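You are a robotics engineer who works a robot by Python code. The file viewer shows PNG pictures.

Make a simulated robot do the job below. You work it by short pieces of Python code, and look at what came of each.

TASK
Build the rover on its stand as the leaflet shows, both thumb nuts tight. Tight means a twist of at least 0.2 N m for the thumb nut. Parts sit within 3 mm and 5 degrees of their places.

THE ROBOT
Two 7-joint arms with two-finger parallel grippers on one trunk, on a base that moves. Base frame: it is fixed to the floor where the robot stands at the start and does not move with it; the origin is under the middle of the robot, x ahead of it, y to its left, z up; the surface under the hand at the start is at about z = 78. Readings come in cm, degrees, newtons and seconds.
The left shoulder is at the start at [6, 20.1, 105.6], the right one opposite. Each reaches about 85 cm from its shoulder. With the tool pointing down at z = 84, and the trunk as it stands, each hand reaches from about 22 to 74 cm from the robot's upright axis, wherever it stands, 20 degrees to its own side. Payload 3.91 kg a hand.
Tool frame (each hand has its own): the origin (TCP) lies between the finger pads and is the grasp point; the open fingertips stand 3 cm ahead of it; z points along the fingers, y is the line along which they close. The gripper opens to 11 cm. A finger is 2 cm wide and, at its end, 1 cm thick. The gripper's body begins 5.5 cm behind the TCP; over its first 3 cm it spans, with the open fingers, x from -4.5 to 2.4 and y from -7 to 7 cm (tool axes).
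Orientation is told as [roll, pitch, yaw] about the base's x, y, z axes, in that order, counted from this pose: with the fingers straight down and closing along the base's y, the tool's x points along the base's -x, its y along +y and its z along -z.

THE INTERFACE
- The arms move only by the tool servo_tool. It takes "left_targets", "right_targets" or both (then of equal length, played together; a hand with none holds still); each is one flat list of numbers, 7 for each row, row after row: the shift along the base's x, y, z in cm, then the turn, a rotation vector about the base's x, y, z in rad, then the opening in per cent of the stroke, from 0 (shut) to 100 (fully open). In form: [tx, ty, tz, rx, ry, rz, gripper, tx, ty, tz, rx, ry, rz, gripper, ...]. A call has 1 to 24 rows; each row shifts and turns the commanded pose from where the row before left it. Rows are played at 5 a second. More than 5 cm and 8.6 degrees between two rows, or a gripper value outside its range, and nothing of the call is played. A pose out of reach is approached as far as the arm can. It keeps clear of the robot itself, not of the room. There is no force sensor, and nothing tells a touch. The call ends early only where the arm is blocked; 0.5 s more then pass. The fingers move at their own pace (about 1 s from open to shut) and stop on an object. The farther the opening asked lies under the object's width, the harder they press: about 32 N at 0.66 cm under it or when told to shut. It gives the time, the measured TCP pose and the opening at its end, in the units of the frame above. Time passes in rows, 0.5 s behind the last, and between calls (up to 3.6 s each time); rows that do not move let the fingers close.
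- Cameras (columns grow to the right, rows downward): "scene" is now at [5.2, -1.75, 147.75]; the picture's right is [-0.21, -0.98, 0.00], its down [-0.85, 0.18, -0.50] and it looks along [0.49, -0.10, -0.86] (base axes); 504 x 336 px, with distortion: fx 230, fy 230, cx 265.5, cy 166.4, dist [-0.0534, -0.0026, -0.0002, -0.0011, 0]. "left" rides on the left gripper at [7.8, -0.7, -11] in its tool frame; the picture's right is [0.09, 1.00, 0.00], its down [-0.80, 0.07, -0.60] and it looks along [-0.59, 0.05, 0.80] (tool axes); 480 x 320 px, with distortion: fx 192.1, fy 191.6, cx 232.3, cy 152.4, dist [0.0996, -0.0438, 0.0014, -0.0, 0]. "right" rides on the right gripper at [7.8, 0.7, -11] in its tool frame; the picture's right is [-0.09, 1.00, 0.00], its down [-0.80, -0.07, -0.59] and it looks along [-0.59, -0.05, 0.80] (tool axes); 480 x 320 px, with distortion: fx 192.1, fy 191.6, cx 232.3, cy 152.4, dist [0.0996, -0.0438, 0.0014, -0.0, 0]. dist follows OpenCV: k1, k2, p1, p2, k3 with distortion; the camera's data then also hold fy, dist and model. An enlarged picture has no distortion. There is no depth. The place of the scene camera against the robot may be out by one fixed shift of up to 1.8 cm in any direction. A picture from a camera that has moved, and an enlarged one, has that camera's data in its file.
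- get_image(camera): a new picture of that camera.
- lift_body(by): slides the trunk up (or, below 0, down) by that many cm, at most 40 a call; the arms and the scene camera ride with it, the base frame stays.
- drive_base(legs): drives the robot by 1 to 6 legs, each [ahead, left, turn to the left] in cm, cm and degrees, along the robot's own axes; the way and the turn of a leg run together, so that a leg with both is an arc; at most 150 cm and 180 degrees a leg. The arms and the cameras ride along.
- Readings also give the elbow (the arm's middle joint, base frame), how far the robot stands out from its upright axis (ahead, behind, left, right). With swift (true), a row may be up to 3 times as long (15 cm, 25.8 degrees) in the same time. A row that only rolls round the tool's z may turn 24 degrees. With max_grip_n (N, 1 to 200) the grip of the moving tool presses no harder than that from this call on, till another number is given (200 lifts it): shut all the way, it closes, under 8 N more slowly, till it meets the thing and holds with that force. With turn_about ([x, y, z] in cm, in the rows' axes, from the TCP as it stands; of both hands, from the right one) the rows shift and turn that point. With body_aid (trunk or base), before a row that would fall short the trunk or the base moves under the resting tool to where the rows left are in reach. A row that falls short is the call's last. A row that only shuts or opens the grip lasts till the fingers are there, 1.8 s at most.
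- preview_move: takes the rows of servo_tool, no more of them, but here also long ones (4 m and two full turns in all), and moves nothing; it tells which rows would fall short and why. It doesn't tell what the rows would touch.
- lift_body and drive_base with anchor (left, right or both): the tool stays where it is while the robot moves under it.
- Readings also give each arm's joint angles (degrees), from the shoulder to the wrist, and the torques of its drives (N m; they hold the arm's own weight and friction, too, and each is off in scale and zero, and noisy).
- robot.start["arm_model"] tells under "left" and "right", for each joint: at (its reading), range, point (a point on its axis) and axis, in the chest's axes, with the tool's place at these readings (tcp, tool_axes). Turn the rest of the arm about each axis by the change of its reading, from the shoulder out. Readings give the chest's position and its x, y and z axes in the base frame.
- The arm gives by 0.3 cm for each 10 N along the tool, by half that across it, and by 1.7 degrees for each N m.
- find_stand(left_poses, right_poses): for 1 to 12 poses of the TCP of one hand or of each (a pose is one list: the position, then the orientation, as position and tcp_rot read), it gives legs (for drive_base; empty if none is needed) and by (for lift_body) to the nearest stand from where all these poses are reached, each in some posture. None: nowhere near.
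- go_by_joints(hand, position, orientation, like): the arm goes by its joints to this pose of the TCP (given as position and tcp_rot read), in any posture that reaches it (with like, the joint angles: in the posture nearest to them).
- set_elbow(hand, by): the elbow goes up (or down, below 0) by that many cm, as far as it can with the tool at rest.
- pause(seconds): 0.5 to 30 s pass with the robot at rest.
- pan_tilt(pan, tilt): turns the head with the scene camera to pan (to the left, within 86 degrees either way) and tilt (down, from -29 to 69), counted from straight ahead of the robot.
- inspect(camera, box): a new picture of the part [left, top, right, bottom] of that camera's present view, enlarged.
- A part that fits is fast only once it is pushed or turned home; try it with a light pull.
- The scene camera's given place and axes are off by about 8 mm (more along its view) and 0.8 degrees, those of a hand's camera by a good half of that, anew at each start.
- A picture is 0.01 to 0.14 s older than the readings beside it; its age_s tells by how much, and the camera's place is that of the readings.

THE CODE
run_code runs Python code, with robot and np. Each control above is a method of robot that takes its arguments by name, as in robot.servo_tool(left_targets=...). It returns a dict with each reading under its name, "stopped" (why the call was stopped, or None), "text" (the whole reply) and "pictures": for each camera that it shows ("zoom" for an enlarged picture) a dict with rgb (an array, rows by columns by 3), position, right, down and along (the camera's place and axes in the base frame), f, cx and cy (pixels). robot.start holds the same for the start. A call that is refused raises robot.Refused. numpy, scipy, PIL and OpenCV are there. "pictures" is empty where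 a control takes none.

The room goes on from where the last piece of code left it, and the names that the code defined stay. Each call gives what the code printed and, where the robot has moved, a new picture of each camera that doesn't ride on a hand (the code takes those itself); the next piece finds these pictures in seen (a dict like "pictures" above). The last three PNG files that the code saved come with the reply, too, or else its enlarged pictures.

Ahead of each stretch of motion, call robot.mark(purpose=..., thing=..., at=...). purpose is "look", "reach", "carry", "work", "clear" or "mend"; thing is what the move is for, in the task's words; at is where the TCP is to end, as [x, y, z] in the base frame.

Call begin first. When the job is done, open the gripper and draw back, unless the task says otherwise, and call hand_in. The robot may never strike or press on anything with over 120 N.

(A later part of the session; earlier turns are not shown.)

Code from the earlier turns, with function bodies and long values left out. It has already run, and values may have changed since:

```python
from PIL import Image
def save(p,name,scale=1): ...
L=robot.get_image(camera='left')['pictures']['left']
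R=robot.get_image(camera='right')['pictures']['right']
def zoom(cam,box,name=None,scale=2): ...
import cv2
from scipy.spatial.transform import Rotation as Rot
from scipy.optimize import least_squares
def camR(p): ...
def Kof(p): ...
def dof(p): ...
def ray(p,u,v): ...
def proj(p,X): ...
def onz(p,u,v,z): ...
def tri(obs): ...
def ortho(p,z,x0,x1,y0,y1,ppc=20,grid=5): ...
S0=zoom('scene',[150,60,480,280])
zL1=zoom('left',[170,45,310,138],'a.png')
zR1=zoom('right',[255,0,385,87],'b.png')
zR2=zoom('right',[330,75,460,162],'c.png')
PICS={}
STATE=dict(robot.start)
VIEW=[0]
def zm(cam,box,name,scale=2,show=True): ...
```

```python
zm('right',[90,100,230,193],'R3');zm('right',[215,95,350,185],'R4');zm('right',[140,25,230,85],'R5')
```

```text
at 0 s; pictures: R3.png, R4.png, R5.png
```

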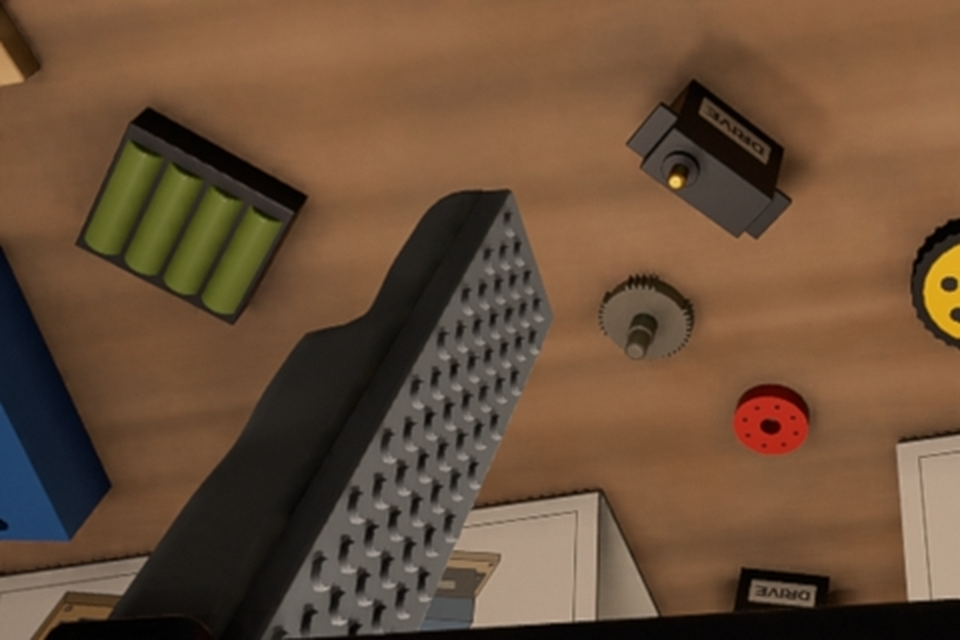

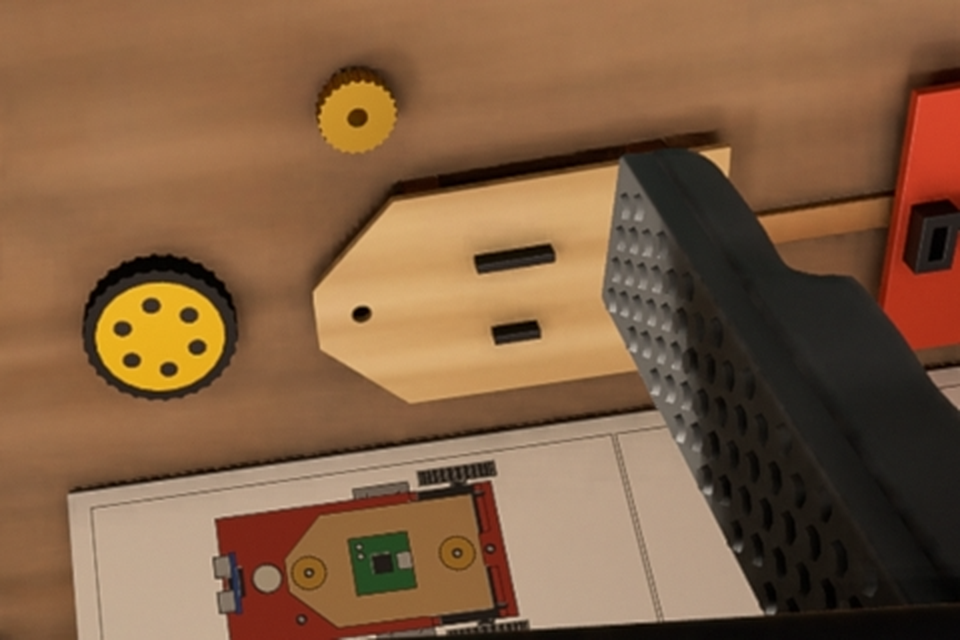

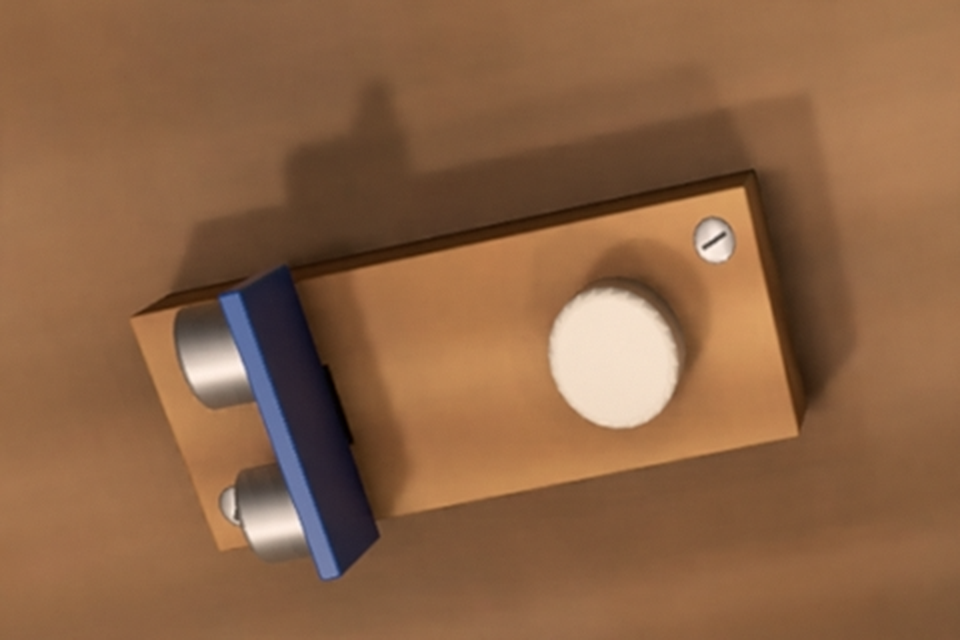

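```python
R0m=np.diag([-1.,1,-1])
def rpy2R(r): return Rot.from_euler('xyz',r,degrees=True).as_matrix()@R0m
def R2rpy(Rm): return Rot.from_matrix(Rm@R0m.T).as_euler('xyz',degrees=True)
def toolpose(st,h): return np.array(st[h+'_position'],float),rpy2R(st[h+'_tcp_rot'])
OBS=[]; FOBS=[]
def ob(pic,scale=2,**pts):
    global OBS
    for k,(U,V) in pts.items():
        OBS[:]=[o for o in OBS if not(o[0]==pic and o[1]==k)]
        OBS.append((pic,k,(U+.5)/scale-.5,(V+.5)/scale-.5))
ob('S1',ch_RL=(130,296),ch_RR=(169,585),ch_FR=(876,406),ch_FL=(799,138),ch_hR=(183,427),ch_hF=(640,220),ch_c=(730,293),ch_sR=(227,340),ch_sF=(604,247),nutA=(203,180))
ob('L1',ch_FR=(67,118),ch_RR=(894,116),ch_FL=(122,495),ch_RL=(824,493),ch_hR=(818,320),ch_hF=(300,439),ch_c=(218,321),ch_sR=(756,371),ch_sF=(323,372),nutA=(715,606))
ob('R2',ch_FR=(132,237),ch_RR=(878,119),ch_hR=(769,284),ch_hF=(263,447),ch_c=(218,367),ch_sR=(781,350),ch_sF=(388,408),nutA=(604,524))
ob('S2',st_RL=(138,285),st_RR=(224,585),st_FR=(843,408),st_FL=(731,124),pinR=(215,404),pinF=(715,141),scR=(505,574),scF=(592,549),pl_nR=(479,611),pl_nF=(635,566),pl_fR=(349,205),pl_fF=(495,166))
ob('R1',st_FR=(124,225),st_RR=(824,78),st_RL=(757,469),st_FL=(147,582),pinR=(764,298),pinF=(178,553),scR=(489,90),scF=(392,109),pl_nR=(530,46),pl_nF=(354,84),pl_fR=(492,554),pl_fF=(345,580))
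ob('S3',dk_RL=(66,265),dk_RR=(147,514),dk_MR=(545,412),dk_FR=(615,296),dk_FL=(586,230),dk_ML=(448,172),dk_hR=(167,370),dk_hF=(545,277),nutB=(615,503),w1a=(769,188),w1b=(820,195),w1c=(841,233),w1d=(812,265),w1e=(760,258),w1f=(739,219))
ob('L2',dk_RR=(783,294),dk_MR=(401,296),dk_FR=(347,403),dk_FL=(384,481),dk_ML=(517,569),dk_hR=(761,441),dk_hF=(417,442),nutB=(322,173),w1a=(227,483),w1b=(176,463),w1c=(148,419),w1d=(171,393),w1e=(223,414),w1f=(251,459))
ob('R4',dk_RR=(730,147),dk_MR=(394,197),dk_FR=(314,291),dk_FL=(320,349),dk_ML=(411,403),dk_hF=(361,314),nutB=(357,118),w1a=(169,369),w1b=(131,360),w1c=(122,328),w1d=(151,305),w1e=(189,315),w1f=(197,347))
ob('S4',hb_RL=(244,384),hb_RR=(322,549),hb_FR=(817,408),hb_FL=(729,248),hb_s=(340,510),cast=(417,403))
ob('R5',hb_RR=(745,186),hb_RL=(798,435),hb_FR=(131,318),hb_FL=(220,550),hb_s=(714,241),cast=(613,357))
ob('S5',horn=(168,161),sv1_sh=(324,384),bt_a=(748,218),bt_b=(906,284),bt_c=(849,402),bt_d=(686,340))
ob('R3',horn=(770,426),sv1_sh=(676,182),bt_a=(233,323),bt_b=(77,243),bt_c=(131,124),bt_d=(296,212))
def fob(pic,sx,sy,U,V,scale=2): FOBS.append((pic,sx,sy,(U+.5)/scale-.5,(V+.5)/scale-.5))
fob('Lf1',1,-1,624,150);fob('Lf1',-1,-1,647,318);fob('Lf2',1,1,249,127);fob('Lf2',-1,1,197,281)
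fob('R3',1,-1,511,191);fob('R3',-1,-1,552,318);fob('R4',1,1,622,156);fob('R4',-1,1,603,298)
PLANES=[['ch_RL','ch_RR','ch_FR','ch_FL','ch_hR','ch_hF','ch_c'],['st_RL','st_RR','st_FR','st_FL'],['dk_RR','dk_MR','dk_FR','dk_FL','dk_ML','dk_hR','dk_hF'],['hb_RL','hb_RR','hb_FR','hb_FL'],['nutA','nutB'],['pl_nR','pl_nF','pl_fR','pl_fF'],['w1a','w1b','w1c','w1d','w1e','w1f'],['pinR','pinF'],['ch_sR','ch_sF'],['bt_a','bt_b','bt_c','bt_d']]
CAL={c:np.zeros(6) for c in('scene','left','right')}; VC={}; PT={}; FING=np.array([1.,3.,0.])
def corr(p,d):
    q=dict(p);Rm=camR(p);q['position']=np.array(p['position'],float)+Rm@d[:3]
    Rn=Rm@Rot.from_rotvec(np.radians(d[3:])).as_matrix();q['right'],q['down'],q['along']=Rn.T;return q
def C(p,useview=True):
    if isinstance(p,str): p=PICS[p]
    d=CAL[p['cam']]+(VC.get((p['cam'],p['view']),0) if useview else 0)
    return corr(p,d)
def BA(sv_t=0.03,sv_r=0.06,verbose=True,spx=0.7):
    from collections import Counter
    from scipy.sparse import lil_matrix
    cnt={}
    for o in OBS: cnt.setdefault(o[1],set()).add((PICS[o[0]]['cam'],PICS[o[0]]['view']))
    names=sorted(k for k in cnt if len(cnt[k])>=2); obs=[o for o in OBS if o[1] in names]
    views=sorted({(PICS[o[0]]['cam'],PICS[o[0]]['view']) for o in obs})
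    cams=['scene','left','right']
    for n in names:
        if n not in PT: PT[n]=tri([(C(o[0]),o[2],o[3]) for o in obs if o[1]==n])[0]
    x0=np.concatenate([CAL[c] for c in cams]+[FING]+[VC.get(v,np.zeros(6)) for v in views]+[PT[n] for n in names])
    iv=21;ip=iv+6*len(views);idx={n:i for i,n in enumerate(names)}
    bypic={}
    for o in obs: bypic.setdefault(o[0],[]).append(o)
    lab=[]
    def f(x,labels=False):
        P=x[ip:].reshape(-1,3);res=[]
        for pn,os_ in bypic.items():
            p=PICS[pn];ci=cams.index(p['cam']);vi=views.index((p['cam'],p['view']))
            q=corr(p,x[6*ci:6*ci+6]+x[iv+6*vi:iv+6*vi+6])
            uv=proj(q,P[[idx[o[1]] for o in os_]]);e=(uv-np.array([o[2:4] for o in os_]))
            res.append(e.ravel()/spx)
            if labels: lab.extend([(pn,o[1],np.round(ee,1)) for o,ee in zip(os_,e)])
        for pn,sx,sy,u,v in FOBS:
            p=PICS[pn];ci=cams.index(p['cam']);q=corr(p,x[6*ci:6*ci+6]);t,Rm=toolpose(p['state'],p['cam'])
            X=t+Rm@np.array([sx*x[18],sy*(p['state'][p['cam']+'_finger_gap']/2+x[20]),x[19]])
            e=proj(q,X)[0]-[u,v];res.append(e/2.0)
            if labels: lab.append((pn,'fing',np.round(e,1)))
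        res.append((x[18:21]-[1,3,0])/[.1,.08,.05])
        res.append(x[0:6]/[1.,1,1.2,.6,.6,.6]);res.append(x[6:12]/[.25,.25,.4,.35,.35,.35]);res.append(x[12:18]/[.25,.25,.4,.35,.35,.35])
        res.append((x[iv:ip].reshape(-1,6)/([sv_t]*3+[sv_r]*3)).ravel())
        for pl in PLANES:
            ii=[idx[n] for n in pl if n in idx]
            if len(ii)>1: z=P[ii,2];res.append((z-z.mean())/0.03)
        return np.concatenate(res)
    s=least_squares(f,x0,loss='soft_l1',f_scale=2.0,max_nfev=30);x=s.x
    for i,c in enumerate(cams): CAL[c]=x[6*i:6*i+6].copy()
    FING[:]=x[18:21]
    for i,v in enumerate(views): VC[v]=x[iv+6*i:iv+6*i+6].copy()
    for n in names: PT[n]=x[ip+3*idx[n]:ip+3*idx[n]+3].copy()
    f(x,True);sd=np.sqrt(np.diag(np.linalg.pinv(s.jac.T@s.jac)))
    if verbose:
        for i,c in enumerate(cams): print(c,CAL[c],'sd',sd[6*i:6*i+6])
        print('fing',FING,'rms',np.sqrt(np.mean([e@e for _,_,e in lab])))
        print('big',[(a,b,tuple(e)) for a,b,e in lab if np.abs(e).max()>1.6])
        if verbose>1:
            for v in views: print(v,VC[v])
    return names
nm=BA()
for n in nm: print(n,PT[n])
```

```text
scene [-1.187 -1.504  0.61  -1.303  0.157 -0.554] sd [0.192 0.285 0.507 0.223 0.167 0.147]
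left [ 0.338  0.404 -0.741 -0.038 -0.214 -0.381] sd [0.066 0.113 0.324 0.242 0.195 0.13 ]
right [ 0.115 -0.093 -1.383 -0.296 -0.411 -0.102] sd [0.057 0.102 0.333 0.185 0.159 0.127]
fing [0.976 2.8   0.18 ] rms 2.2970241618232925
big [('R4', 'dk_MR', (np.float64(-0.5), np.float64(2.2))), ('S5', 'horn', (np.float64(9.8), np.float64(-2.8))), ('S5', 'sv1_sh', (np.float64(6.4), np.float64(-8.3))), ('S5', 'bt_c', (np.float64(0.9), np.float64(1.9))), ('R3', 'horn', (np.float64(17.2), np.float64(-2.3))), ('R3', 'sv1_sh', (np.float64(6.2), np.float64(-2.1))), ('R3', 'bt_c', (np.float64(0.6), np.float64(1.8))), ('Lf2', 'fing', (np.float64(2.0), np.float64(0.1))), ('Lf2', 'fing', (np.float64(2.3), np.float64(1.1))), ('R3', 'fing', (np.float64(3.4), np.float64(-1.4))), ('R3', 'fing', (np.float64(3.8), np.float64(-1.6)))]
bt_a [ 56.719 -52.716  79.058]
bt_b [ 52.783 -56.997  79.058]
bt_c [ 48.295 -52.73   79.061]
bt_d [ 52.076 -48.327  79.055]
cast [ 36.809 -28.805  82.956]
ch_FL [59.433  1.386 80.732]
ch_FR [49.63   0.479 80.733]
ch_RL [57.507 20.981 80.773]
ch_RR [47.78  20.052 80.743]
ch_c [54.207  4.086 80.764]
ch_hF [57.292  6.337 80.766]
ch_hR [52.739 19.562 80.757]
ch_sF [53.894  7.045 84.323]
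ch_sR [52.896 17.272 84.313]
dk_FL [ 57.52  -18.017  80.787]
dk_FR [ 55.167 -18.225  80.795]
dk_ML [ 60.157 -14.809  80.793]
dk_MR [ 51.915 -15.555  80.785]
dk_RR [50.904 -4.954 80.77 ]
dk_hF [ 56.187 -16.582  80.787]
dk_hR [55.186 -6.247 80.78 ]
hb_FL [ 39.548 -36.756  81.717]
hb_FR [ 35.699 -37.089  81.717]
hb_RL [ 38.534 -26.081  81.708]
hb_RR [ 34.685 -26.403  81.715]
hb_s [ 35.438 -27.043  81.683]
horn [ 55.651 -29.222  88.678]
nutA [61.588 18.862 80.459]
nutB [ 49.026 -16.743  80.486]
pinF [ 41.349 -14.479  82.351]
pinR [36.82  -1.296 82.336]
pl_fF [43.28  -9.359 79.536]
pl_fR [42.919 -5.479 79.537]
pl_nF [ 31.983 -10.418  79.531]
pl_nR [31.627 -6.538 79.528]
scF [32.551 -9.503 79.626]
scR [32.383 -7.328 79.557]
st_FL [ 42.244 -15.137  81.471]
st_FR [ 34.121 -15.9    81.474]
st_RL [40.794  0.045 81.444]
st_RR [32.716 -0.75  81.446]
sv1_sh [ 46.725 -30.938  88.889]
w1a [ 58.307 -23.375  80.265]
w1b [ 57.798 -24.68   80.263]
w1c [ 56.437 -24.876  80.259]
w1d [ 55.555 -23.802  80.261]
w1e [ 56.059 -22.51   80.266]
w1f [ 57.442 -22.299  80.261]
at 0 s; pictures: none, as the robot has not moved
```

```python
OBS[:]=[o for o in OBS if o[1] not in('horn','sv1_sh')]
for c in CAL: CAL[c]=np.zeros(6)
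VC.clear();PT.clear();FING[:]=[1,3,0]
nm=BA()
for n in nm: print(n,PT[n])
d=lambda a,b:np.linalg.norm(PT[a]-PT[b])
print(d('ch_FL','ch_FR'),d('ch_RL','ch_RR'),d('ch_FL','ch_RL'),d('ch_hR','ch_hF'),d('pinR','pinF'),d('ch_sR','ch_sF'),d('dk_hR','dk_hF'))
```

```text
scene [-0.872 -1.635  0.765 -1.357  0.024 -0.611] sd [0.235 0.3   0.523 0.231 0.173 0.151]
left [ 0.264  0.368 -0.685 -0.086  0.022 -0.396] sd [0.064 0.108 0.301 0.243 0.19  0.133]
right [ 0.084 -0.114 -1.315 -0.329 -0.357 -0.1  ] sd [0.06  0.098 0.311 0.189 0.167 0.13 ]
fing [0.973 2.822 0.162] rms 1.2618037725140065
big [('R4', 'dk_MR', (np.float64(-0.8), np.float64(2.3))), ('S4', 'hb_FR', (np.float64(-4.2), np.float64(0.1))), ('R5', 'hb_FR', (np.float64(3.6), np.float64(0.3))), ('S5', 'bt_b', (np.float64(4.6), np.float64(-0.7))), ('S5', 'bt_c', (np.float64(1.3), np.float64(2.4))), ('R3', 'bt_b', (np.float64(0.1), np.float64(4.7))), ('Lf2', 'fing', (np.float64(1.8), np.float64(0.6))), ('Lf2', 'fing', (np.float64(1.9), np.float64(1.3))), ('R3', 'fing', (np.float64(4.0), np.float64(-1.7))), ('R3', 'fing', (np.float64(4.3), np.float64(-1.9)))]
bt_a [ 56.122 -52.07   79.92 ]
bt_b [ 53.932 -58.562  77.53 ]
bt_c [ 48.309 -52.759  79.084]
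bt_d [ 51.71  -47.937  79.674]
cast [ 36.827 -28.9    83.071]
ch_FL [59.428  1.252 80.739]
ch_FR [49.661  0.324 80.722]
ch_RL [57.507 20.826 80.747]
ch_RR [47.785 19.869 80.735]
ch_c [54.226  3.933 80.754]
ch_hF [57.304  6.185 80.756]
ch_hR [52.743 19.39  80.747]
ch_sF [53.901  6.876 84.325]
ch_sR [52.893 17.087 84.314]
dk_FL [ 57.616 -18.146  80.675]
dk_FR [ 55.264 -18.358  80.682]
dk_ML [ 60.249 -14.937  80.682]
dk_MR [ 52.008 -15.696  80.677]
dk_RR [50.975 -5.093 80.67 ]
dk_hF [ 56.28  -16.714  80.677]
dk_hR [55.267 -6.399 80.671]
hb_FL [ 39.56  -36.813  81.829]
hb_FR [ 35.757 -37.026  81.806]
hb_RL [ 38.548 -26.189  81.815]
hb_RR [ 34.713 -26.513  81.822]
hb_s [ 35.465 -27.151  81.786]
nutA [61.632 18.743 80.376]
nutB [ 49.114 -16.88   80.394]
pinF [ 41.363 -14.628  82.405]
pinR [36.838 -1.488 82.389]
pl_fF [43.29  -9.516 79.587]
pl_fR [42.928 -5.647 79.588]
pl_nF [ 32.022 -10.587  79.584]
pl_nR [31.665 -6.718 79.58 ]
scF [32.587 -9.675 79.687]
scR [32.419 -7.506 79.613]
st_FL [ 42.257 -15.281  81.526]
st_FR [ 34.156 -16.053  81.53 ]
st_RL [40.805 -0.143 81.496]
st_RR [32.747 -0.946 81.498]
w1a [ 58.439 -23.519  80.101]
w1b [ 57.932 -24.825  80.098]
w1c [ 56.569 -25.023  80.095]
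w1d [ 55.685 -23.95   80.098]
w1e [ 56.187 -22.658  80.104]
w1f [ 57.571 -22.444  80.099]
9.810072075779601 9.769671391367105 19.668254304408993 13.970069002643 13.897280823511432 10.260938557409101 10.365133191756076
at 0 s; pictures: none, as the robot has not moved
```

```python
def GN(f,x0,it=12,eps=1e-4,c=2.5,robust_n=None):
    x=x0.copy();lam=1e-6
    for k in range(it):
        r=f(x);J=np.stack([(f(x+eps*e)-r)/eps for e in np.eye(len(x))],1)
        w=np.ones(len(r));n=robust_n if robust_n is not None else len(r)
        w[:n]=1/np.sqrt(1+(r[:n]/c)**2)
        H=J.T@(w[:,None]*J);dx=-np.linalg.solve(H+lam*np.eye(len(x)),J.T@(w*r));x+=dx
        if np.abs(dx).max()<2e-3: break
    class S: pass
    s=S();s.x=x;s.jac=np.sqrt(w)[:,None]*J;s.it=k;s.r=r;return s
_ls=least_squares
def least_squares(f,x0,**kw): return GN(f,x0)
for c in CAL: CAL[c]=np.zeros(6)
VC.clear();PT.clear();FING[:]=[1,3,0]
nm=BA()
for n in nm: print(n,PT[n])
print(d('ch_FL','ch_FR'),d('ch_RL','ch_RR'),d('ch_FL','ch_RL'),d('ch_hR','ch_hF'),d('pinR','pinF'),d('ch_sR','ch_sF'),d('dk_hR','dk_hF'))
for pn,sx,sy,u,v in FOBS:
    p=PICS[pn];t,Rm=toolpose(p['state'],p['cam']);o,dd=ray(p,u,v);o=Rm.T@(o-t);dd=Rm.T@dd
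    print(pn,sx,sy,o+dd*(3-o[2])/dd[2],o)
```

```text
scene [-1.357 -0.524  0.85  -1.003 -0.161 -0.403] sd [0.166 0.236 0.177 0.195 0.137 0.124]
left [ 0.214  0.194 -0.016 -0.073  0.228 -0.178] sd [0.05  0.078 0.145 0.221 0.152 0.116]
right [ 0.052 -0.206 -0.504  0.059 -0.084 -0.012] sd [0.044 0.069 0.148 0.164 0.118 0.109]
fing [ 0.94   3.013 -0.015] rms 0.4740366481630433
big [('R4', 'dk_MR', (np.float64(0.0), np.float64(1.8)))]
bt_a [ 56.694 -52.146  78.219]
bt_b [ 52.735 -56.38   78.219]
bt_c [ 48.297 -52.171  78.221]
bt_d [ 52.071 -47.792  78.216]
cast [ 37.231 -28.772  80.838]
ch_FL [59.94   2.093 79.421]
ch_FR [50.001  1.139 79.393]
ch_RL [58.058 22.04  79.426]
ch_RR [48.113 21.066 79.424]
ch_c [54.652  4.808 79.427]
ch_hF [57.791  7.103 79.429]
ch_hR [53.172 20.576 79.431]
ch_sF [54.347  7.788 83.025]
ch_sR [53.343 18.219 83.021]
dk_FL [ 58.046 -17.599  79.314]
dk_FR [ 55.658 -17.811  79.322]
dk_ML [ 60.727 -14.346  79.326]
dk_MR [ 52.351 -15.116  79.315]
dk_RR [51.336 -4.364 79.309]
dk_hF [ 56.694 -16.15   79.316]
dk_hR [55.685 -5.671 79.323]
hb_FL [ 40.042 -36.906  79.579]
hb_FR [ 36.087 -37.256  79.58 ]
hb_RL [ 38.993 -25.958  79.578]
hb_RR [ 35.033 -26.293  79.591]
hb_s [ 35.793 -26.933  79.628]
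nutA [62.252 19.927 79.026]
nutB [ 49.421 -16.314  79.031]
pinF [ 41.702 -14.046  80.744]
pinR [37.073 -0.594 80.746]
pl_fF [43.662 -8.809 77.894]
pl_fR [43.293 -4.853 77.9  ]
pl_nF [32.146 -9.893 77.886]
pl_nR [31.774 -5.934 77.891]
scF [32.729 -8.957 77.956]
scR [32.547 -6.743 77.929]
st_FL [ 42.605 -14.708  79.866]
st_FR [ 34.34  -15.493  79.862]
st_RL [41.12   0.771 79.858]
st_RR [32.876 -0.038 79.864]
w1a [ 58.879 -23.043  78.706]
w1b [ 58.362 -24.364  78.701]
w1c [ 56.979 -24.564  78.697]
w1d [ 56.084 -23.478  78.701]
w1e [ 56.596 -22.17   78.709]
w1f [ 58.001 -21.955  78.704]
9.984980904028987 9.993162469237545 20.035598172861594 14.24273208391571 14.226772149292414 10.479800246278336 10.526809262918906
Lf1 1 -1 [ 1.188 -5.708  3.   ] [  7.819  -0.79  -10.976]
Lf1 -1 -1 [-0.673 -5.712  3.   ] [  7.819  -0.79  -10.976]
Lf2 1 1 [1.117 5.135 3.   ] [  7.819  -0.79  -10.976]
Lf2 -1 1 [-0.729  5.113  3.   ] [  7.819  -0.79  -10.976]
R3 1 -1 [ 0.6   -5.431  3.   ] [  7.82   0.55 -10.83]
R3 -1 -1 [-1.233 -5.44   3.   ] [  7.82   0.55 -10.83]
R4 1 1 [0.615 5.32  3.   ] [  7.82   0.55 -10.83]
R4 -1 1 [-1.23   5.322  3.   ] [  7.82   0.55 -10.83]
at 0 s; pictures: none, as the robot has not moved
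```

```python
zm('left',[250,55,310,130],'L3');zm('scene',[170,135,215,175],'S6');zm('scene',[308,122,344,150],'S7')
```

```text
at 0 s; pictures: L3.png, S6.png, S7.png
```

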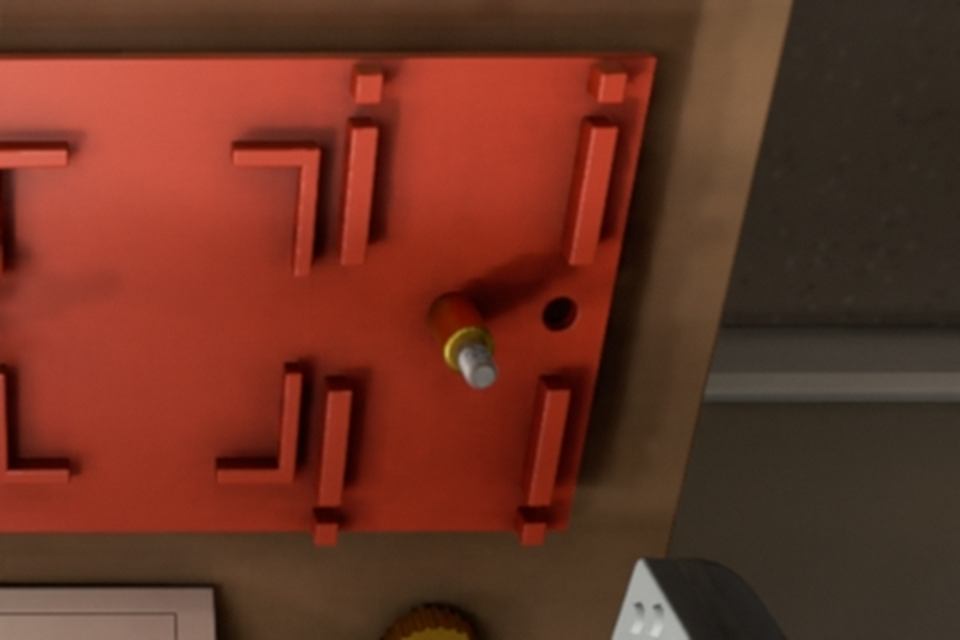

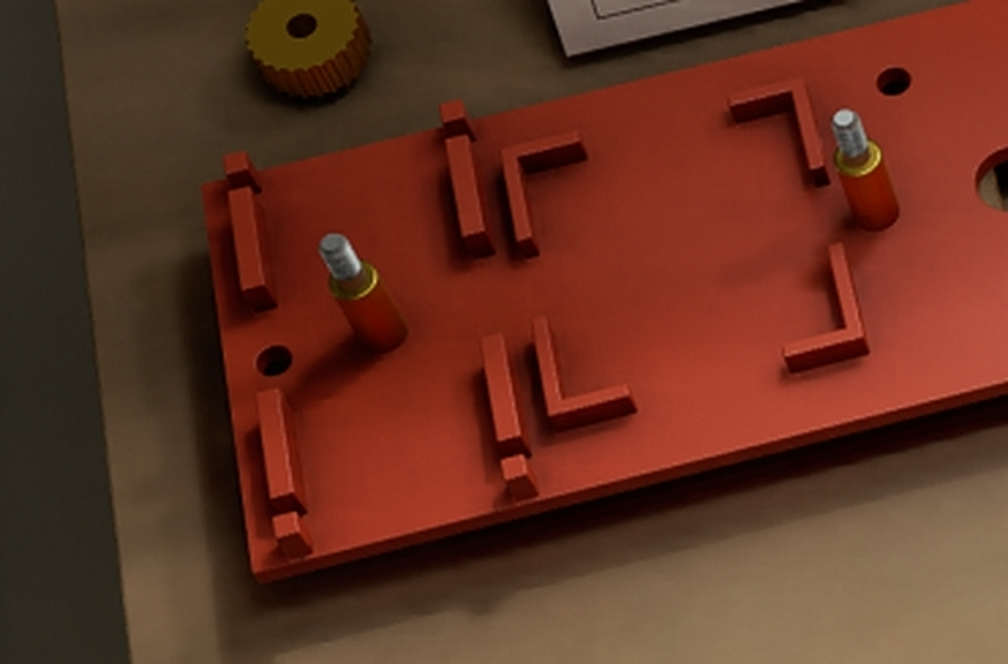

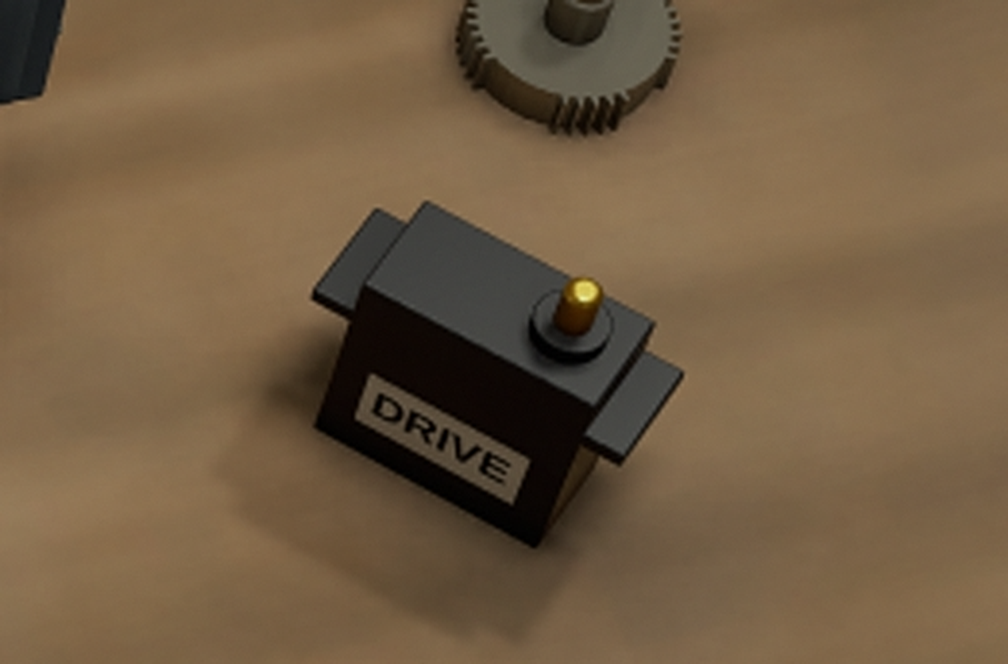

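```python
def px(U,V,s=2): return (U+.5)/s-.5,(V+.5)/s-.5
def T(*a):
    return tri([(C(n),*px(U,V)) for n,U,V in a])
def Z(n,U,V,z): return onz(C(n),*px(U,V),z)
cen=np.mean([PT[k] for k in('ch_FL','ch_FR','ch_RL','ch_RR')],0)
ex=PT['ch_FL']+PT['ch_FR']-PT['ch_RL']-PT['ch_RR'];ex[2]=0;ex/=np.linalg.norm(ex);ey=np.cross([0,0,1],ex)
CH0=(cen,np.stack([ex,ey,[0,0,1]],1));print(cen,np.degrees(np.arctan2(ex[1],ex[0])))
loc=lambda X,F=CH0:F[1].T@(X-F[0])
for k in['ch_hR','ch_hF','ch_c','ch_sR','ch_sF']:print(k,loc(PT[k]))
for nme,a,b in[('rr in rear',(257,392),(592,264)),('rr in front',(279,388),(570,264)),('rr out front',(295,494),(594,126)),('rr out rear',(273,499),(618,126)),
 ('stub in rear',(274,517),(623,102)),('stub in front',(298,513),(598,102)),('stub out front',(302,535),(602,74)),
 ('fr in rear',(482,337),(364,263)),('fr in front',(502,333),(341,263)),('fr out rear',(499,441),(378,126)),('fstub in rear',(501,459),(380,103)),('fstub out front',(528,477),(357,75)),('brk',(549,417),(319,149)),('shoulder',(354,280),(468,348))]:
    X,e=T(('S6',*a),('L3',*b));print(nme,loc(X),e)
for nme,a in[('bk FR out',(358,190)),('bk FR in',(372,203)),('bk FR end',(425,190)),('bk FR end2',(360,290)),('bk RR out',(627,189)),('bk RR in',(611,203)),('bk RR end',(556,190)),('bk FL in',(375,445)),('bk RL in',(593,445))]:
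    print(nme,loc(Z('L1',*a,cen[2]+0.6)))
for nme,a in[('sock',(97,293)),('sock',(141,293)),('sock',(147,376)),('sock',(105,376)),('slot',(111,311)),('slot',(130,311)),('slot',(134,360)),('slot',(115,360))]:
    print(nme,loc(Z('L1',*a,cen[2]+0.9)))
print('sock',loc(T(('S1',814,220),('L1',105,376))[0]),loc(T(('S1',792,290),('L1',141,293))[0]))
# servo
ZT=77.66
b1=Z('S7',315,426,ZT);b2=Z('S7',537,549,ZT);print(b1,b2,np.linalg.norm(b1-b2))
def vert(n,U,V,b):
    o,dd=ray(C(n),*px(U,V));t=((b-o)[:2]@dd[:2])/(dd[:2]@dd[:2]);return o+t*dd
t1=vert('S7',366,283,b1);t2=vert('S7',594,405,b2);print(t1,t2)
zt=(t1[2]+t2[2])/2
cs=[Z('S7',*a,zt) for a in[(366,283),(594,405),(655,323),(427,201)]];print(cs,[np.linalg.norm(cs[i]-cs[i-1]) for i in range(4)])
print('leaflet base',T(('L1',542,539),('S1',400,203)),T(('R4',68,493),('R3',898,440)),Z('R4',68,493,ZT))
```

```text
[54.028 11.585 79.416] -84.59929814350194
ch_hR [-9.032 -0.006  0.015]
ch_hF [4.816 3.325 0.012]
ch_c [ 6.805 -0.017  0.011]
ch_sR [-6.67  -0.058  3.605]
ch_sF [ 3.81  -0.04   3.608]
rr in rear [-9.188 -1.389  1.068] [0.009, 0.009]
rr in front [-8.768 -1.363  0.984] [0.005, 0.005]
rr out front [-8.754 -3.998  0.988] [0.001, 0.001]
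rr out rear [-9.194 -4.01   1.028] [0.01, 0.01]
stub in rear [-9.215 -4.44   1.026] [0.001, 0.001]
stub in front [-8.768 -4.416  0.918] [0.004, 0.004]
stub out front [-8.776 -4.894  0.828] [0.006, 0.006]
fr in rear [-4.579 -1.428  1.107] [0.009, 0.009]
fr in front [-4.154 -1.407  1.042] [0.016, 0.016]
fr out rear [-4.592 -4.025  1.087] [0.002, 0.002]
fstub in rear [-4.61  -4.425  1.027] [0.017, 0.017]
fstub out front [-4.167 -4.878  0.826] [0.029, 0.029]
brk [-3.569 -3.517  0.735] [0.021, 0.021]
shoulder [-6.656 -0.109  2.276] [0.022, 0.022]
bk FR out [ 2.984 -3.464  0.6  ]
bk FR in [ 2.649 -3.158  0.6  ]
bk FR end [ 1.344 -3.463  0.6  ]
bk FR end2 [ 3.01  -1.021  0.6  ]
bk RR out [-3.603 -3.483  0.6  ]
bk RR in [-3.238 -3.154  0.6  ]
bk RR end [-1.865 -3.46   0.6  ]
bk FL in [2.727 3.227 0.6  ]
bk RL in [-3.263  3.235  0.6  ]
sock [ 9.668 -1.05   0.9  ]
sock [ 8.553 -1.048  0.9  ]
sock [8.674 1.136 0.9  ]
sock [9.78  1.135 0.9  ]
slot [ 9.378 -0.589  0.9  ]
slot [ 8.893 -0.589  0.9  ]
slot [8.96  0.702 0.9  ]
slot [9.456 0.701 0.9  ]
sock [9.725 1.056 1.084] [ 8.564 -1.036  0.869]
[ 51.428 -29.912  77.66 ] [ 48.476 -32.587  77.66 ] 3.9838252087777013
[ 51.413 -29.935  81.389] [ 48.503 -32.551  81.449]
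[array([ 51.393, -29.922,  81.419]), array([ 48.522, -32.566,  81.419]), array([ 49.791, -33.986,  81.419]), array([ 52.706, -31.337,  81.419])] [np.float64(1.9305085145434773), np.float64(3.902459609489055), np.float64(1.9043952941259399), np.float64(3.938609910643281)]
leaflet base (array([61.028, 14.431, 77.96 ]), [0.035, 0.035]) (array([ 30.27 , -21.737, 119.93 ]), [0.0, 0.0]) [ 65.286 -27.553  77.66 ]
at 0 s; pictures: none, as the robot has not moved
```

```python
zm('scene',[170,20,320,145],'S8');zm('right',[340,130,480,310],'R6');zm('scene',[250,20,450,155],'S9')
```

```text
at 0 s; pictures: S8.png, R6.png, S9.png
```

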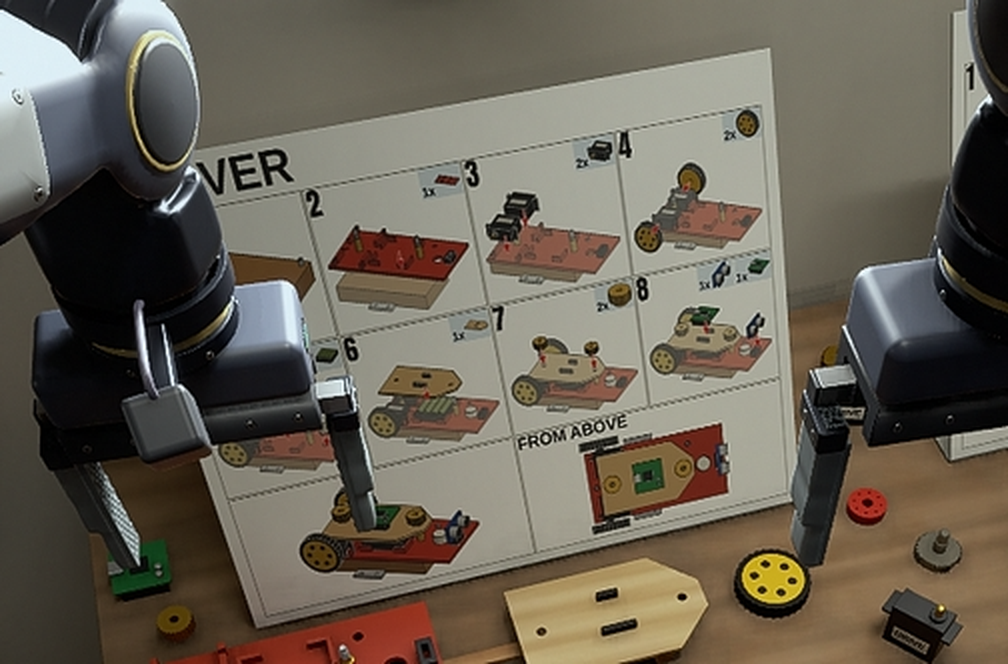

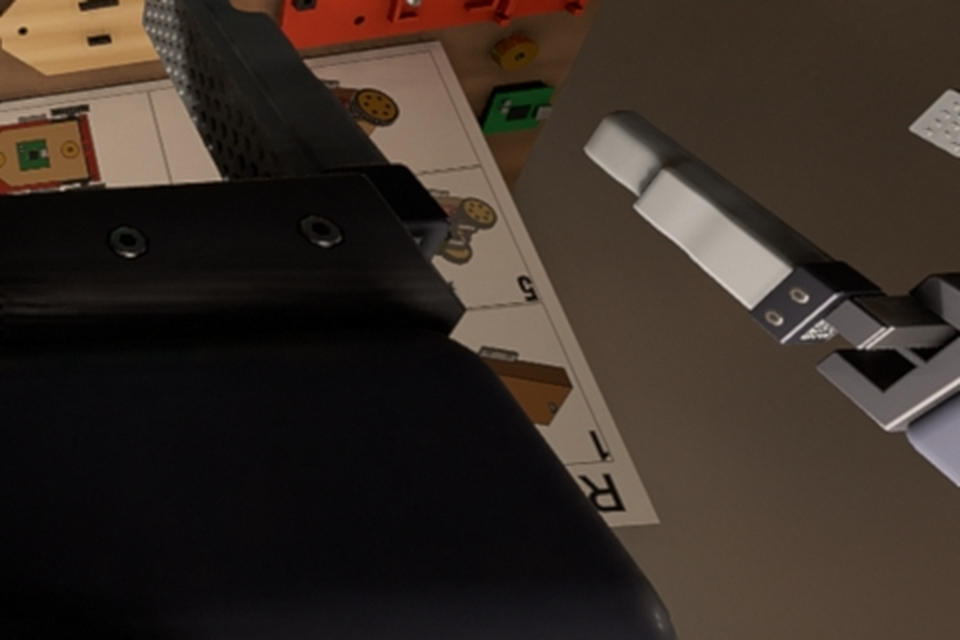

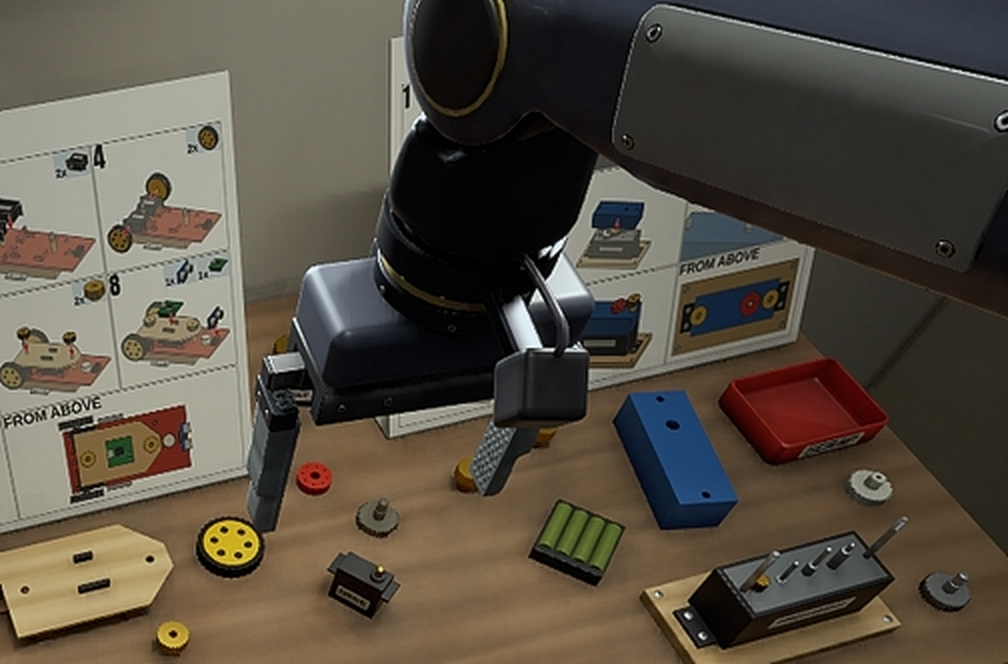

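```python
A=Z('S8',256,627,ZT+.1);B=Z('R4',68,493,ZT+.1);print(A,B)
u=(B-A)/np.linalg.norm(B-A)
def onplane(n,U,V,P,N):
    o,dd=ray(C(n),*px(U,V));return o+dd*((P-o)@N)/(dd@N)
print('top right',onplane('S8',769,48,B,u),'top left',onplane('R6',659,522,A,u))
B2=Z('S9',389,437,ZT+.1);print('leaflet2 left base',B2,Z('R3',600,490,ZT+.1),onplane('S9',389,39,B2,u),'side',Z('R3',660,615,ZT))
print('servo2',Z('R3',741,568,ZT),Z('R3',830,575,ZT))
AM=robot.start['arm_model']
def fk(h,q,chest=None,full=False):
    m=AM[h];Rm=np.eye(3);t=np.zeros(3);pts=[];axs=[]
    for i in range(7):
        p=np.array(m['point'][i]);a=np.array(m['axis'][i]);a=a/np.linalg.norm(a)
        pts.append(Rm@p+t);axs.append(Rm@a)
        Ri=Rot.from_rotvec(a*np.radians(q[i]-m['at'][i])).as_matrix()
        t=t+Rm@(p-Ri@p);Rm=Rm@Ri
    P=Rm@np.array(m['tcp'])+t;RT=Rm@np.array(m['tool_axes']).T
    cp=np.array(STATE['chest position']) if chest is None else np.array(chest);CA=np.array(STATE['chest axes']).T
    if full: return cp+CA@P,CA@RT,np.array([cp+CA@p for p in pts]),np.array([CA@a for a in axs])
    return cp+CA@P,CA@RT
def ik(h,P,Rt,q0,chest=None,it=80,center=0.0):
    q=np.array(q0,float);rg=np.array(AM[h]['range']);mid=rg.mean(1);half=(rg[:,1]-rg[:,0])/2
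    for k in range(it):
        p,Rm,pts,axs=fk(h,q,chest,True)
        e=np.r_[P-p,20*Rot.from_matrix(Rt@Rm.T).as_rotvec()]
        J=np.vstack([np.cross(axs,p-pts).T,20*axs.T])
        Jp=J.T@np.linalg.inv(J@J.T+0.5*np.eye(6));dq=np.degrees(Jp@e)
        g=-center*((q-mid)/half)**3*10
        dq+=(np.eye(7)-Jp@J)@g
        if np.abs(dq).max()>12: dq*=12/np.abs(dq).max()
        q=np.clip(q+dq,rg[:,0]+2,rg[:,1]-2)
        if np.linalg.norm(e)<0.02 and np.abs(dq).max()<.2: break
    return q,np.linalg.norm(e)
for h in('left','right'): print(fk(h,STATE[h+'_joint angles'])[0],STATE[h+'_position'])
def toolR(z,x):
    z=np.array(z,float);z/=np.linalg.norm(z);x=np.array(x,float);x=x-z*(x@z);x/=np.linalg.norm(x);return np.stack([x,np.cross(z,x),z],1)
# rover frame on the stand
a=PT['pinF']-PT['pinR'];ang=np.arctan2(a[1],a[0])-np.arctan2(3.33,13.85);print('rover yaw',np.degrees(ang))
EX=np.array([np.cos(ang),np.sin(ang),0]);EY=np.cross([0,0,1],EX);UP=np.array([0,0,1.])
O=PT['pinR']+9.03*EX;O[2]=79.86+.4;print(O)
def tilt(dirv,deg,under):
    # tool pointing down, leaning so that it points toward horizontal dirv by deg; camera under or on top
    dirv=np.array(dirv,float);dirv/=np.linalg.norm(dirv);a=np.radians(deg)
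    return toolR(dirv*np.sin(a)-UP*np.cos(a),(-dirv if under else dirv)*np.cos(a)+(-UP if under else UP)*np.sin(a))
def best(h,P,Rt,chest=None,n=6):
    out=[];rng=np.random.default_rng(0);rg=np.array(AM[h]['range'])
    for j7 in(-120,0,120):
      for j5 in (-90,0,90):
        q0=np.array(robot.start[h+'_joint angles'],float);q0[6]=j7;q0[4]=j5
        q,e=ik(h,np.array(P,float),Rt,q0,chest,center=.5)
        if e<.3 and not any(np.abs(q-o).max()<25 for o in out): out.append(q)
    return out
def show(name,h,P,Rt,chest=None):
    print(name,h,np.round(P,1),np.round(R2rpy(Rt)))
    for q in best(h,P,Rt,chest): print('    ',np.round(q),'elbow',np.round(fk(h,q,chest,True)[2][3]))
for h in('left','right'):
    show('near under35',h,O-6.7*EX-3.5*EY+3.5*UP,tilt(EY,35,True))
    show('far under35',h,O-6.7*EX+7*EY+3.5*UP,tilt(-EY,35,True))
    show('sv1 top55',h,[48.5,-30,81],tilt([.67,-.74,0],55,False))
    show('sv2 top55',h,[71,-33,81],tilt([1,0,0],55,False))
```

```text
[61.363 14.513 77.76 ] [ 65.203 -27.539  77.76 ]
top right [ 80.407 -26.151 103.863] top left [ 75.948  15.845 104.092]
leaflet2 left base [ 66.816 -40.562  77.76 ] [ 66.706 -40.441  77.76 ] [ 82.234 -39.154 103.726] side [ 74.617 -39.65   77.66 ]
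servo2 [ 71.934 -35.358  77.66 ] [ 72.719 -31.452  77.66 ]
[ 49.542   9.862 103.198] [49.71, 9.65, 103.12]
[ 38.311 -22.284 108.878] [38.55, -22.38, 108.81]
rover yaw -84.5273616559936
[37.934 -9.582 80.26 ]
near under35 left [33.8 -3.2 83.8] [  0. -35.   5.]
     [ -92.   72.  -42.  126. -138.    1. -150.] elbow [  5.  -6. 126.]
     [-61.  58.  -9. 126.  81. -34. -24.] elbow [ 20.   3. 131.]
     [-96.  75. -45. 126. 103.   4. -28.] elbow [  3.  -7. 125.]
     [ -45.   58.    9.  126. -102.   49.  152.] elbow [ 26.   7. 129.]
     [-93.  72. -42. 126.   1.  -1.  72.] elbow [  4.  -7. 126.]
     [-91.  71. -40. 126.  70.  -3.   1.] elbow [  6.  -6. 127.]
far under35 left [44.3 -2.2 83.8] [   0.  -35. -175.]
     [  -6.   74.   27.   66.  -25.   84. -133.] elbow [ 38.  20. 115.]
sv1 top55 left [ 48.5 -30.   81. ] [  0.  55. 132.]
     [ -31.   85.   21.   78. -150.   29.  -62.] elbow [ 35.   5. 114.]
     [ -75.   96.  -46.   78.  -27.  -26. -115.] elbow [ 15. -11. 114.]
     [-17.  94.  43.  78.  32. -39.  90.] elbow [ 38.  10. 107.]
     [-73.  94. -43.  78. 155.  25.  59.] elbow [ 16. -11. 114.]
sv2 top55 left [ 71 -33  81] [  0.  55. 180.]
near under35 right [33.8 -3.2 83.8] [  0. -35.   5.]
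     [  -9.   60.   31.  139. -125.   67.  140.] elbow [ 35. -22. 123.]
     [-51.  54. -12. 139.  45. -37.  -9.] elbow [ 23.  -7. 132.]
     [-97.  86. -58. 139. 139.  34. -75.] elbow [  2.  11. 119.]
     [-81.  67. -42. 139.  -1. -23.  52.] elbow [ 11.   4. 128.]
far under35 right [44.3 -2.2 83.8] [   0.  -35. -175.]
     [  -3.   73.   28.   69.  -32.   88. -142.] elbow [ 38. -22. 116.]
     [-46.  85. -58.  69.  43.  93. 170.] elbow [ 29.   2. 117.]
sv1 top55 right [ 48.5 -30.   81. ] [  0.  55. 132.]
     [ -12.   60.  -18.  117. -125.   55.   -8.] elbow [ 35. -20. 124.]
     [-53. 101. -70. 117. -11. -16. -78.] elbow [ 26.   7. 109.]
     [ 19.  59.  17. 117.  48. -78. 152.] elbow [ 34. -35. 119.]
     [-54. 106. -73. 117. 154.  17. 121.] elbow [ 25.   8. 106.]
sv2 top55 right [ 71 -33  81] [  0.  55. 180.]
     [  42.   71.   41.   75. -146.   21.  -95.] elbow [ 30. -44. 109.]
     [ -11.   78.  -57.   75.  -40.  -36. -117.] elbow [ 39. -17. 114.]
     [  1.  67. -32.  75. 141.  25.  37.] elbow [ 37. -25. 118.]
     [ 38.  68.  34.  75.  28. -18.  97.] elbow [ 31. -43. 111.]
at 0 s; pictures: none, as the robot has not moved
```

```python
from scipy.spatial.transform import Slerp
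GRIP={'left':100.,'right':100.}
def upd(r):
    for k,v in r.items():
        if k not in('pictures','text'): STATE[k]=v
    VIEW[0]+=1
    if r.get('stopped'): print('STOPPED:',r['stopped'],'|',r['text'][:600])
    return r
def pose(h): return toolpose(STATE,h)
def pct(cm): return float(np.clip(cm/11*100,0,100))
def plan(h,wps,v=4.0,w=7.5,blend=True,start=None,n=None):
    # wps: list of (pos,R or None,grip cm or None); a smooth, eased path through them
    p0,Rr=pose(h) if start is None else start
    P=[p0];RS=[Rr];G=[GRIP[h]]
    for wp in wps:
        wp=tuple(wp)+(None,)*(3-len(wp))
        P.append(np.array(wp[0],float));RS.append(RS[-1] if wp[1] is None else wp[1]);G.append(G[-1] if wp[2] is None else pct(wp[2]))
    P=np.array(P);rs=Rot.from_matrix(np.array(RS))
    seg=np.array([max(np.linalg.norm(P[i+1]-P[i])/v,np.degrees((rs[i+1]*rs[i].inv()).magnitude())/w,1e-3) for i in range(len(P)-1)])
    S=np.r_[0,np.cumsum(seg)];tot=S[-1]
    N=n or (int(np.ceil(tot))+(2 if tot>1.5 else 1 if tot>.4 else 0))
    N=max(N,1);sp=np.ones(N)
    if N>=4: sp[0]=.4;sp[1]=.8;sp[-1]=.3;sp[-2]=.7
    elif N>=2: sp[-1]=.6
    s=np.r_[0,np.cumsum(sp)]/sp.sum()*tot;s=np.clip(s,0,tot)
    pp=np.stack([np.interp(s,S,P[:,k]) for k in range(3)],1);rr=Slerp(S,rs)(s);gg=np.interp(s,S,G)
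    rows=[np.r_[pp[i+1]-pp[i],(rr[i+1]*rr[i].inv()).as_rotvec(),gg[i+1]] for i in range(N)]
    return np.array(rows)
def play(rows,**kw):
    # rows: {hand: array}
    N=max(len(v) for v in rows.values())
    rows={h:np.vstack([v]+[np.r_[np.zeros(6),v[-1,6]][None]]*(N-len(v))) for h,v in rows.items()}
    k=int(np.ceil(N/24));cuts=np.linspace(0,N,k+1).round().astype(int)
    for a,b in zip(cuts[:-1],cuts[1:]):
        r=upd(robot.servo_tool(**{h+'_targets':[float(x) for x in v[a:b].ravel()] for h,v in rows.items()},**kw))
        for h,v in rows.items(): GRIP[h]=float(v[b-1,6])
        if r.get('stopped'): break
    return r
def rep(h):
    print(h,'t',STATE['t'],STATE[h+'_position'],STATE[h+'_tcp_rot'],'gap',STATE[h+'_finger_gap'],'q',STATE[h+'_joint angles'],'tq',STATE[h+'_joint torques'],'chest',STATE['chest position'])
def go(h,wps,v=4.0,w=7.5,n=None,**kw):
    r=play({h:plan(h,wps,v,w,n=n)},**kw);rep(h)
    p,Rm=pose(h);tp=np.array(wps[-1][0],float);Rs=[x[1] for x in wps if len(x)>1 and x[1] is not None]
    print('   err',tp-p,np.degrees(Rot.from_matrix(Rs[-1]@Rm.T).as_rotvec()) if Rs else '')
    return r
def prev(h,wps,start=None,v=4.0,w=7.5):
    rows=plan(h,wps,v,w,start=start)
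    if len(rows)>24: rows=plan(h,wps,v,w,start=start,n=24)
    r=robot.preview_move(**{h+'_targets':[float(x) for x in rows.ravel()]});print(r['text']);return r
def mark(p,t,at): robot.mark(purpose=p,thing=t,at=[float(round(x,1)) for x in at])
Rch=toolR(-UP,-CH0[1][:,0]);Pch=CH0[0]-1.0*CH0[1][:,0];Pch[2]=81.3
print(Pch,R2rpy(Rch))
prev('left',[(Pch+[0,0,7],Rch),(Pch,Rch)])
mark('reach','chassis',Pch)
r=go('left',[(Pch+[0,0,6],Rch,11)])
print(r['text'])
zm('left',[90,0,390,200],'L4');zm('scene',[175,45,240,115],'S10')
```

```text
[53.934 12.58  81.3  ] [  0.      0.    -84.599]
every row is in reach
left t 4.0 [53.77, 12.56, 87.48] [-0.1, -0.2, -84.7] gap 11.0 q [-2.0, 51.1, 11.5, 84.1, -35.6, 54.9, -51.7] tq [-6.15, -15.87, 3.11, -4.85, 0.04, -0.09, 0.07] chest [0.23, 0.06, 105.57]
   err [ 0.164  0.02  -0.18 ] [ 0.208 -0.081  0.101]
t: 4.0
left_position: [53.77, 12.56, 87.48]
left_tcp_rot: [-0.1, -0.2, -84.7]
left_finger_gap: 11.0
left_joint angles: [-2.0, 51.1, 11.5, 84.1, -35.6, 54.9, -51.7]
left_joint torques: [-6.15, -15.87, 3.11, -4.85, 0.04, -0.09, 0.07]
left_elbow: [32.26, 26.59, 125.85]
right_position: [38.56, -22.38, 108.85]
right_tcp_rot: [0.1, 0.0, 0.0]
right_finger_gap: 10.99
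right_joint angles: [-8.6, 5.9, 2.1, 103.7, -20.6, 75.3, 16.8]
right_joint torques: [-3.24, -4.82, 3.0, -5.6, 0.02, 0.05, -0.05]
right_elbow: [9.49, -31.13, 137.51]
left joints allow a turn about the tool's z of: [130.0, -280.0]
trunk travel left (down, up): [-50.0, 9.0]
robot x, y, heading: [-0.02, -0.15, -0.0]
stands out: [60.9, 28.7, 33.7, 38.0]
chest position: [0.23, 0.06, 105.57]
chest axes: [[1.0, 0.0, -0.0019], [0.0, 1.0, 0.0002], [0.0019, -0.0002, 1.0]]
head pan, tilt: [-12.0, 59.8]
at 4 s; pictures: scene, L4.png, S10.png
```

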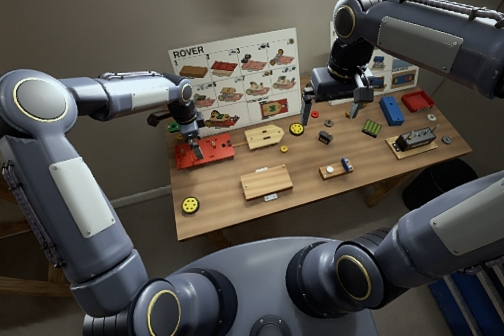

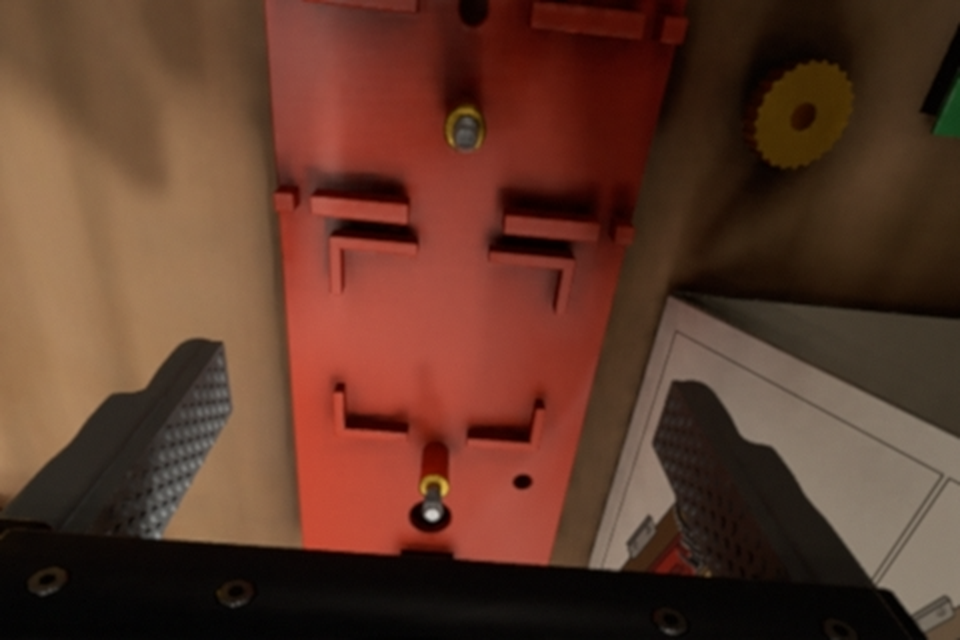

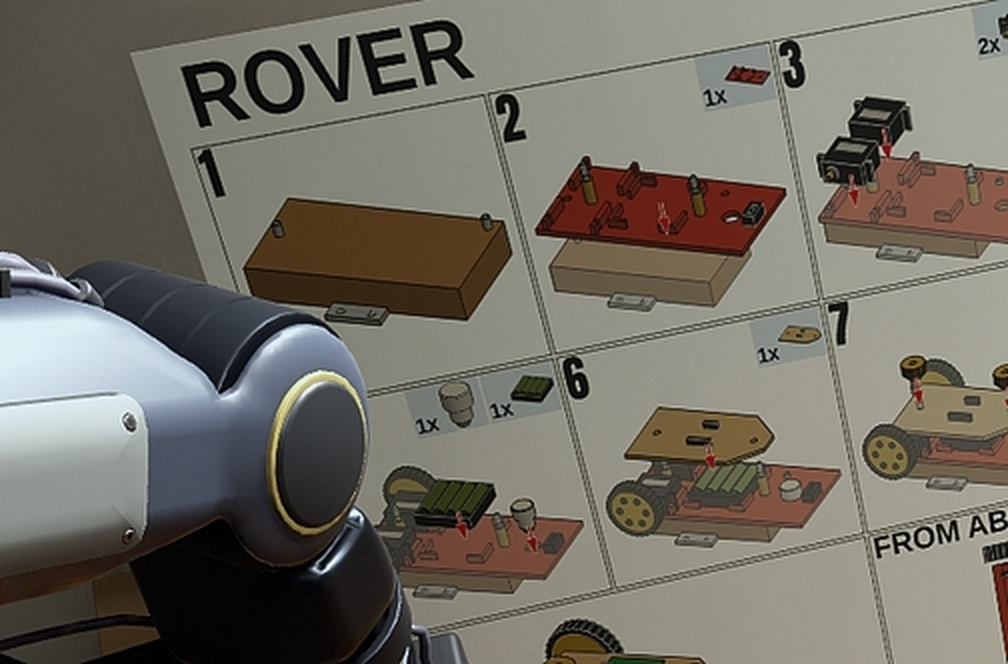

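```python
zm('left',[160,0,340,100],'L5');zm('left',[160,100,310,200],'L6');zm('scene',[198,76,226,102],'S11')
```

```text
at 4 s; pictures: L5.png, L6.png, S11.png
```

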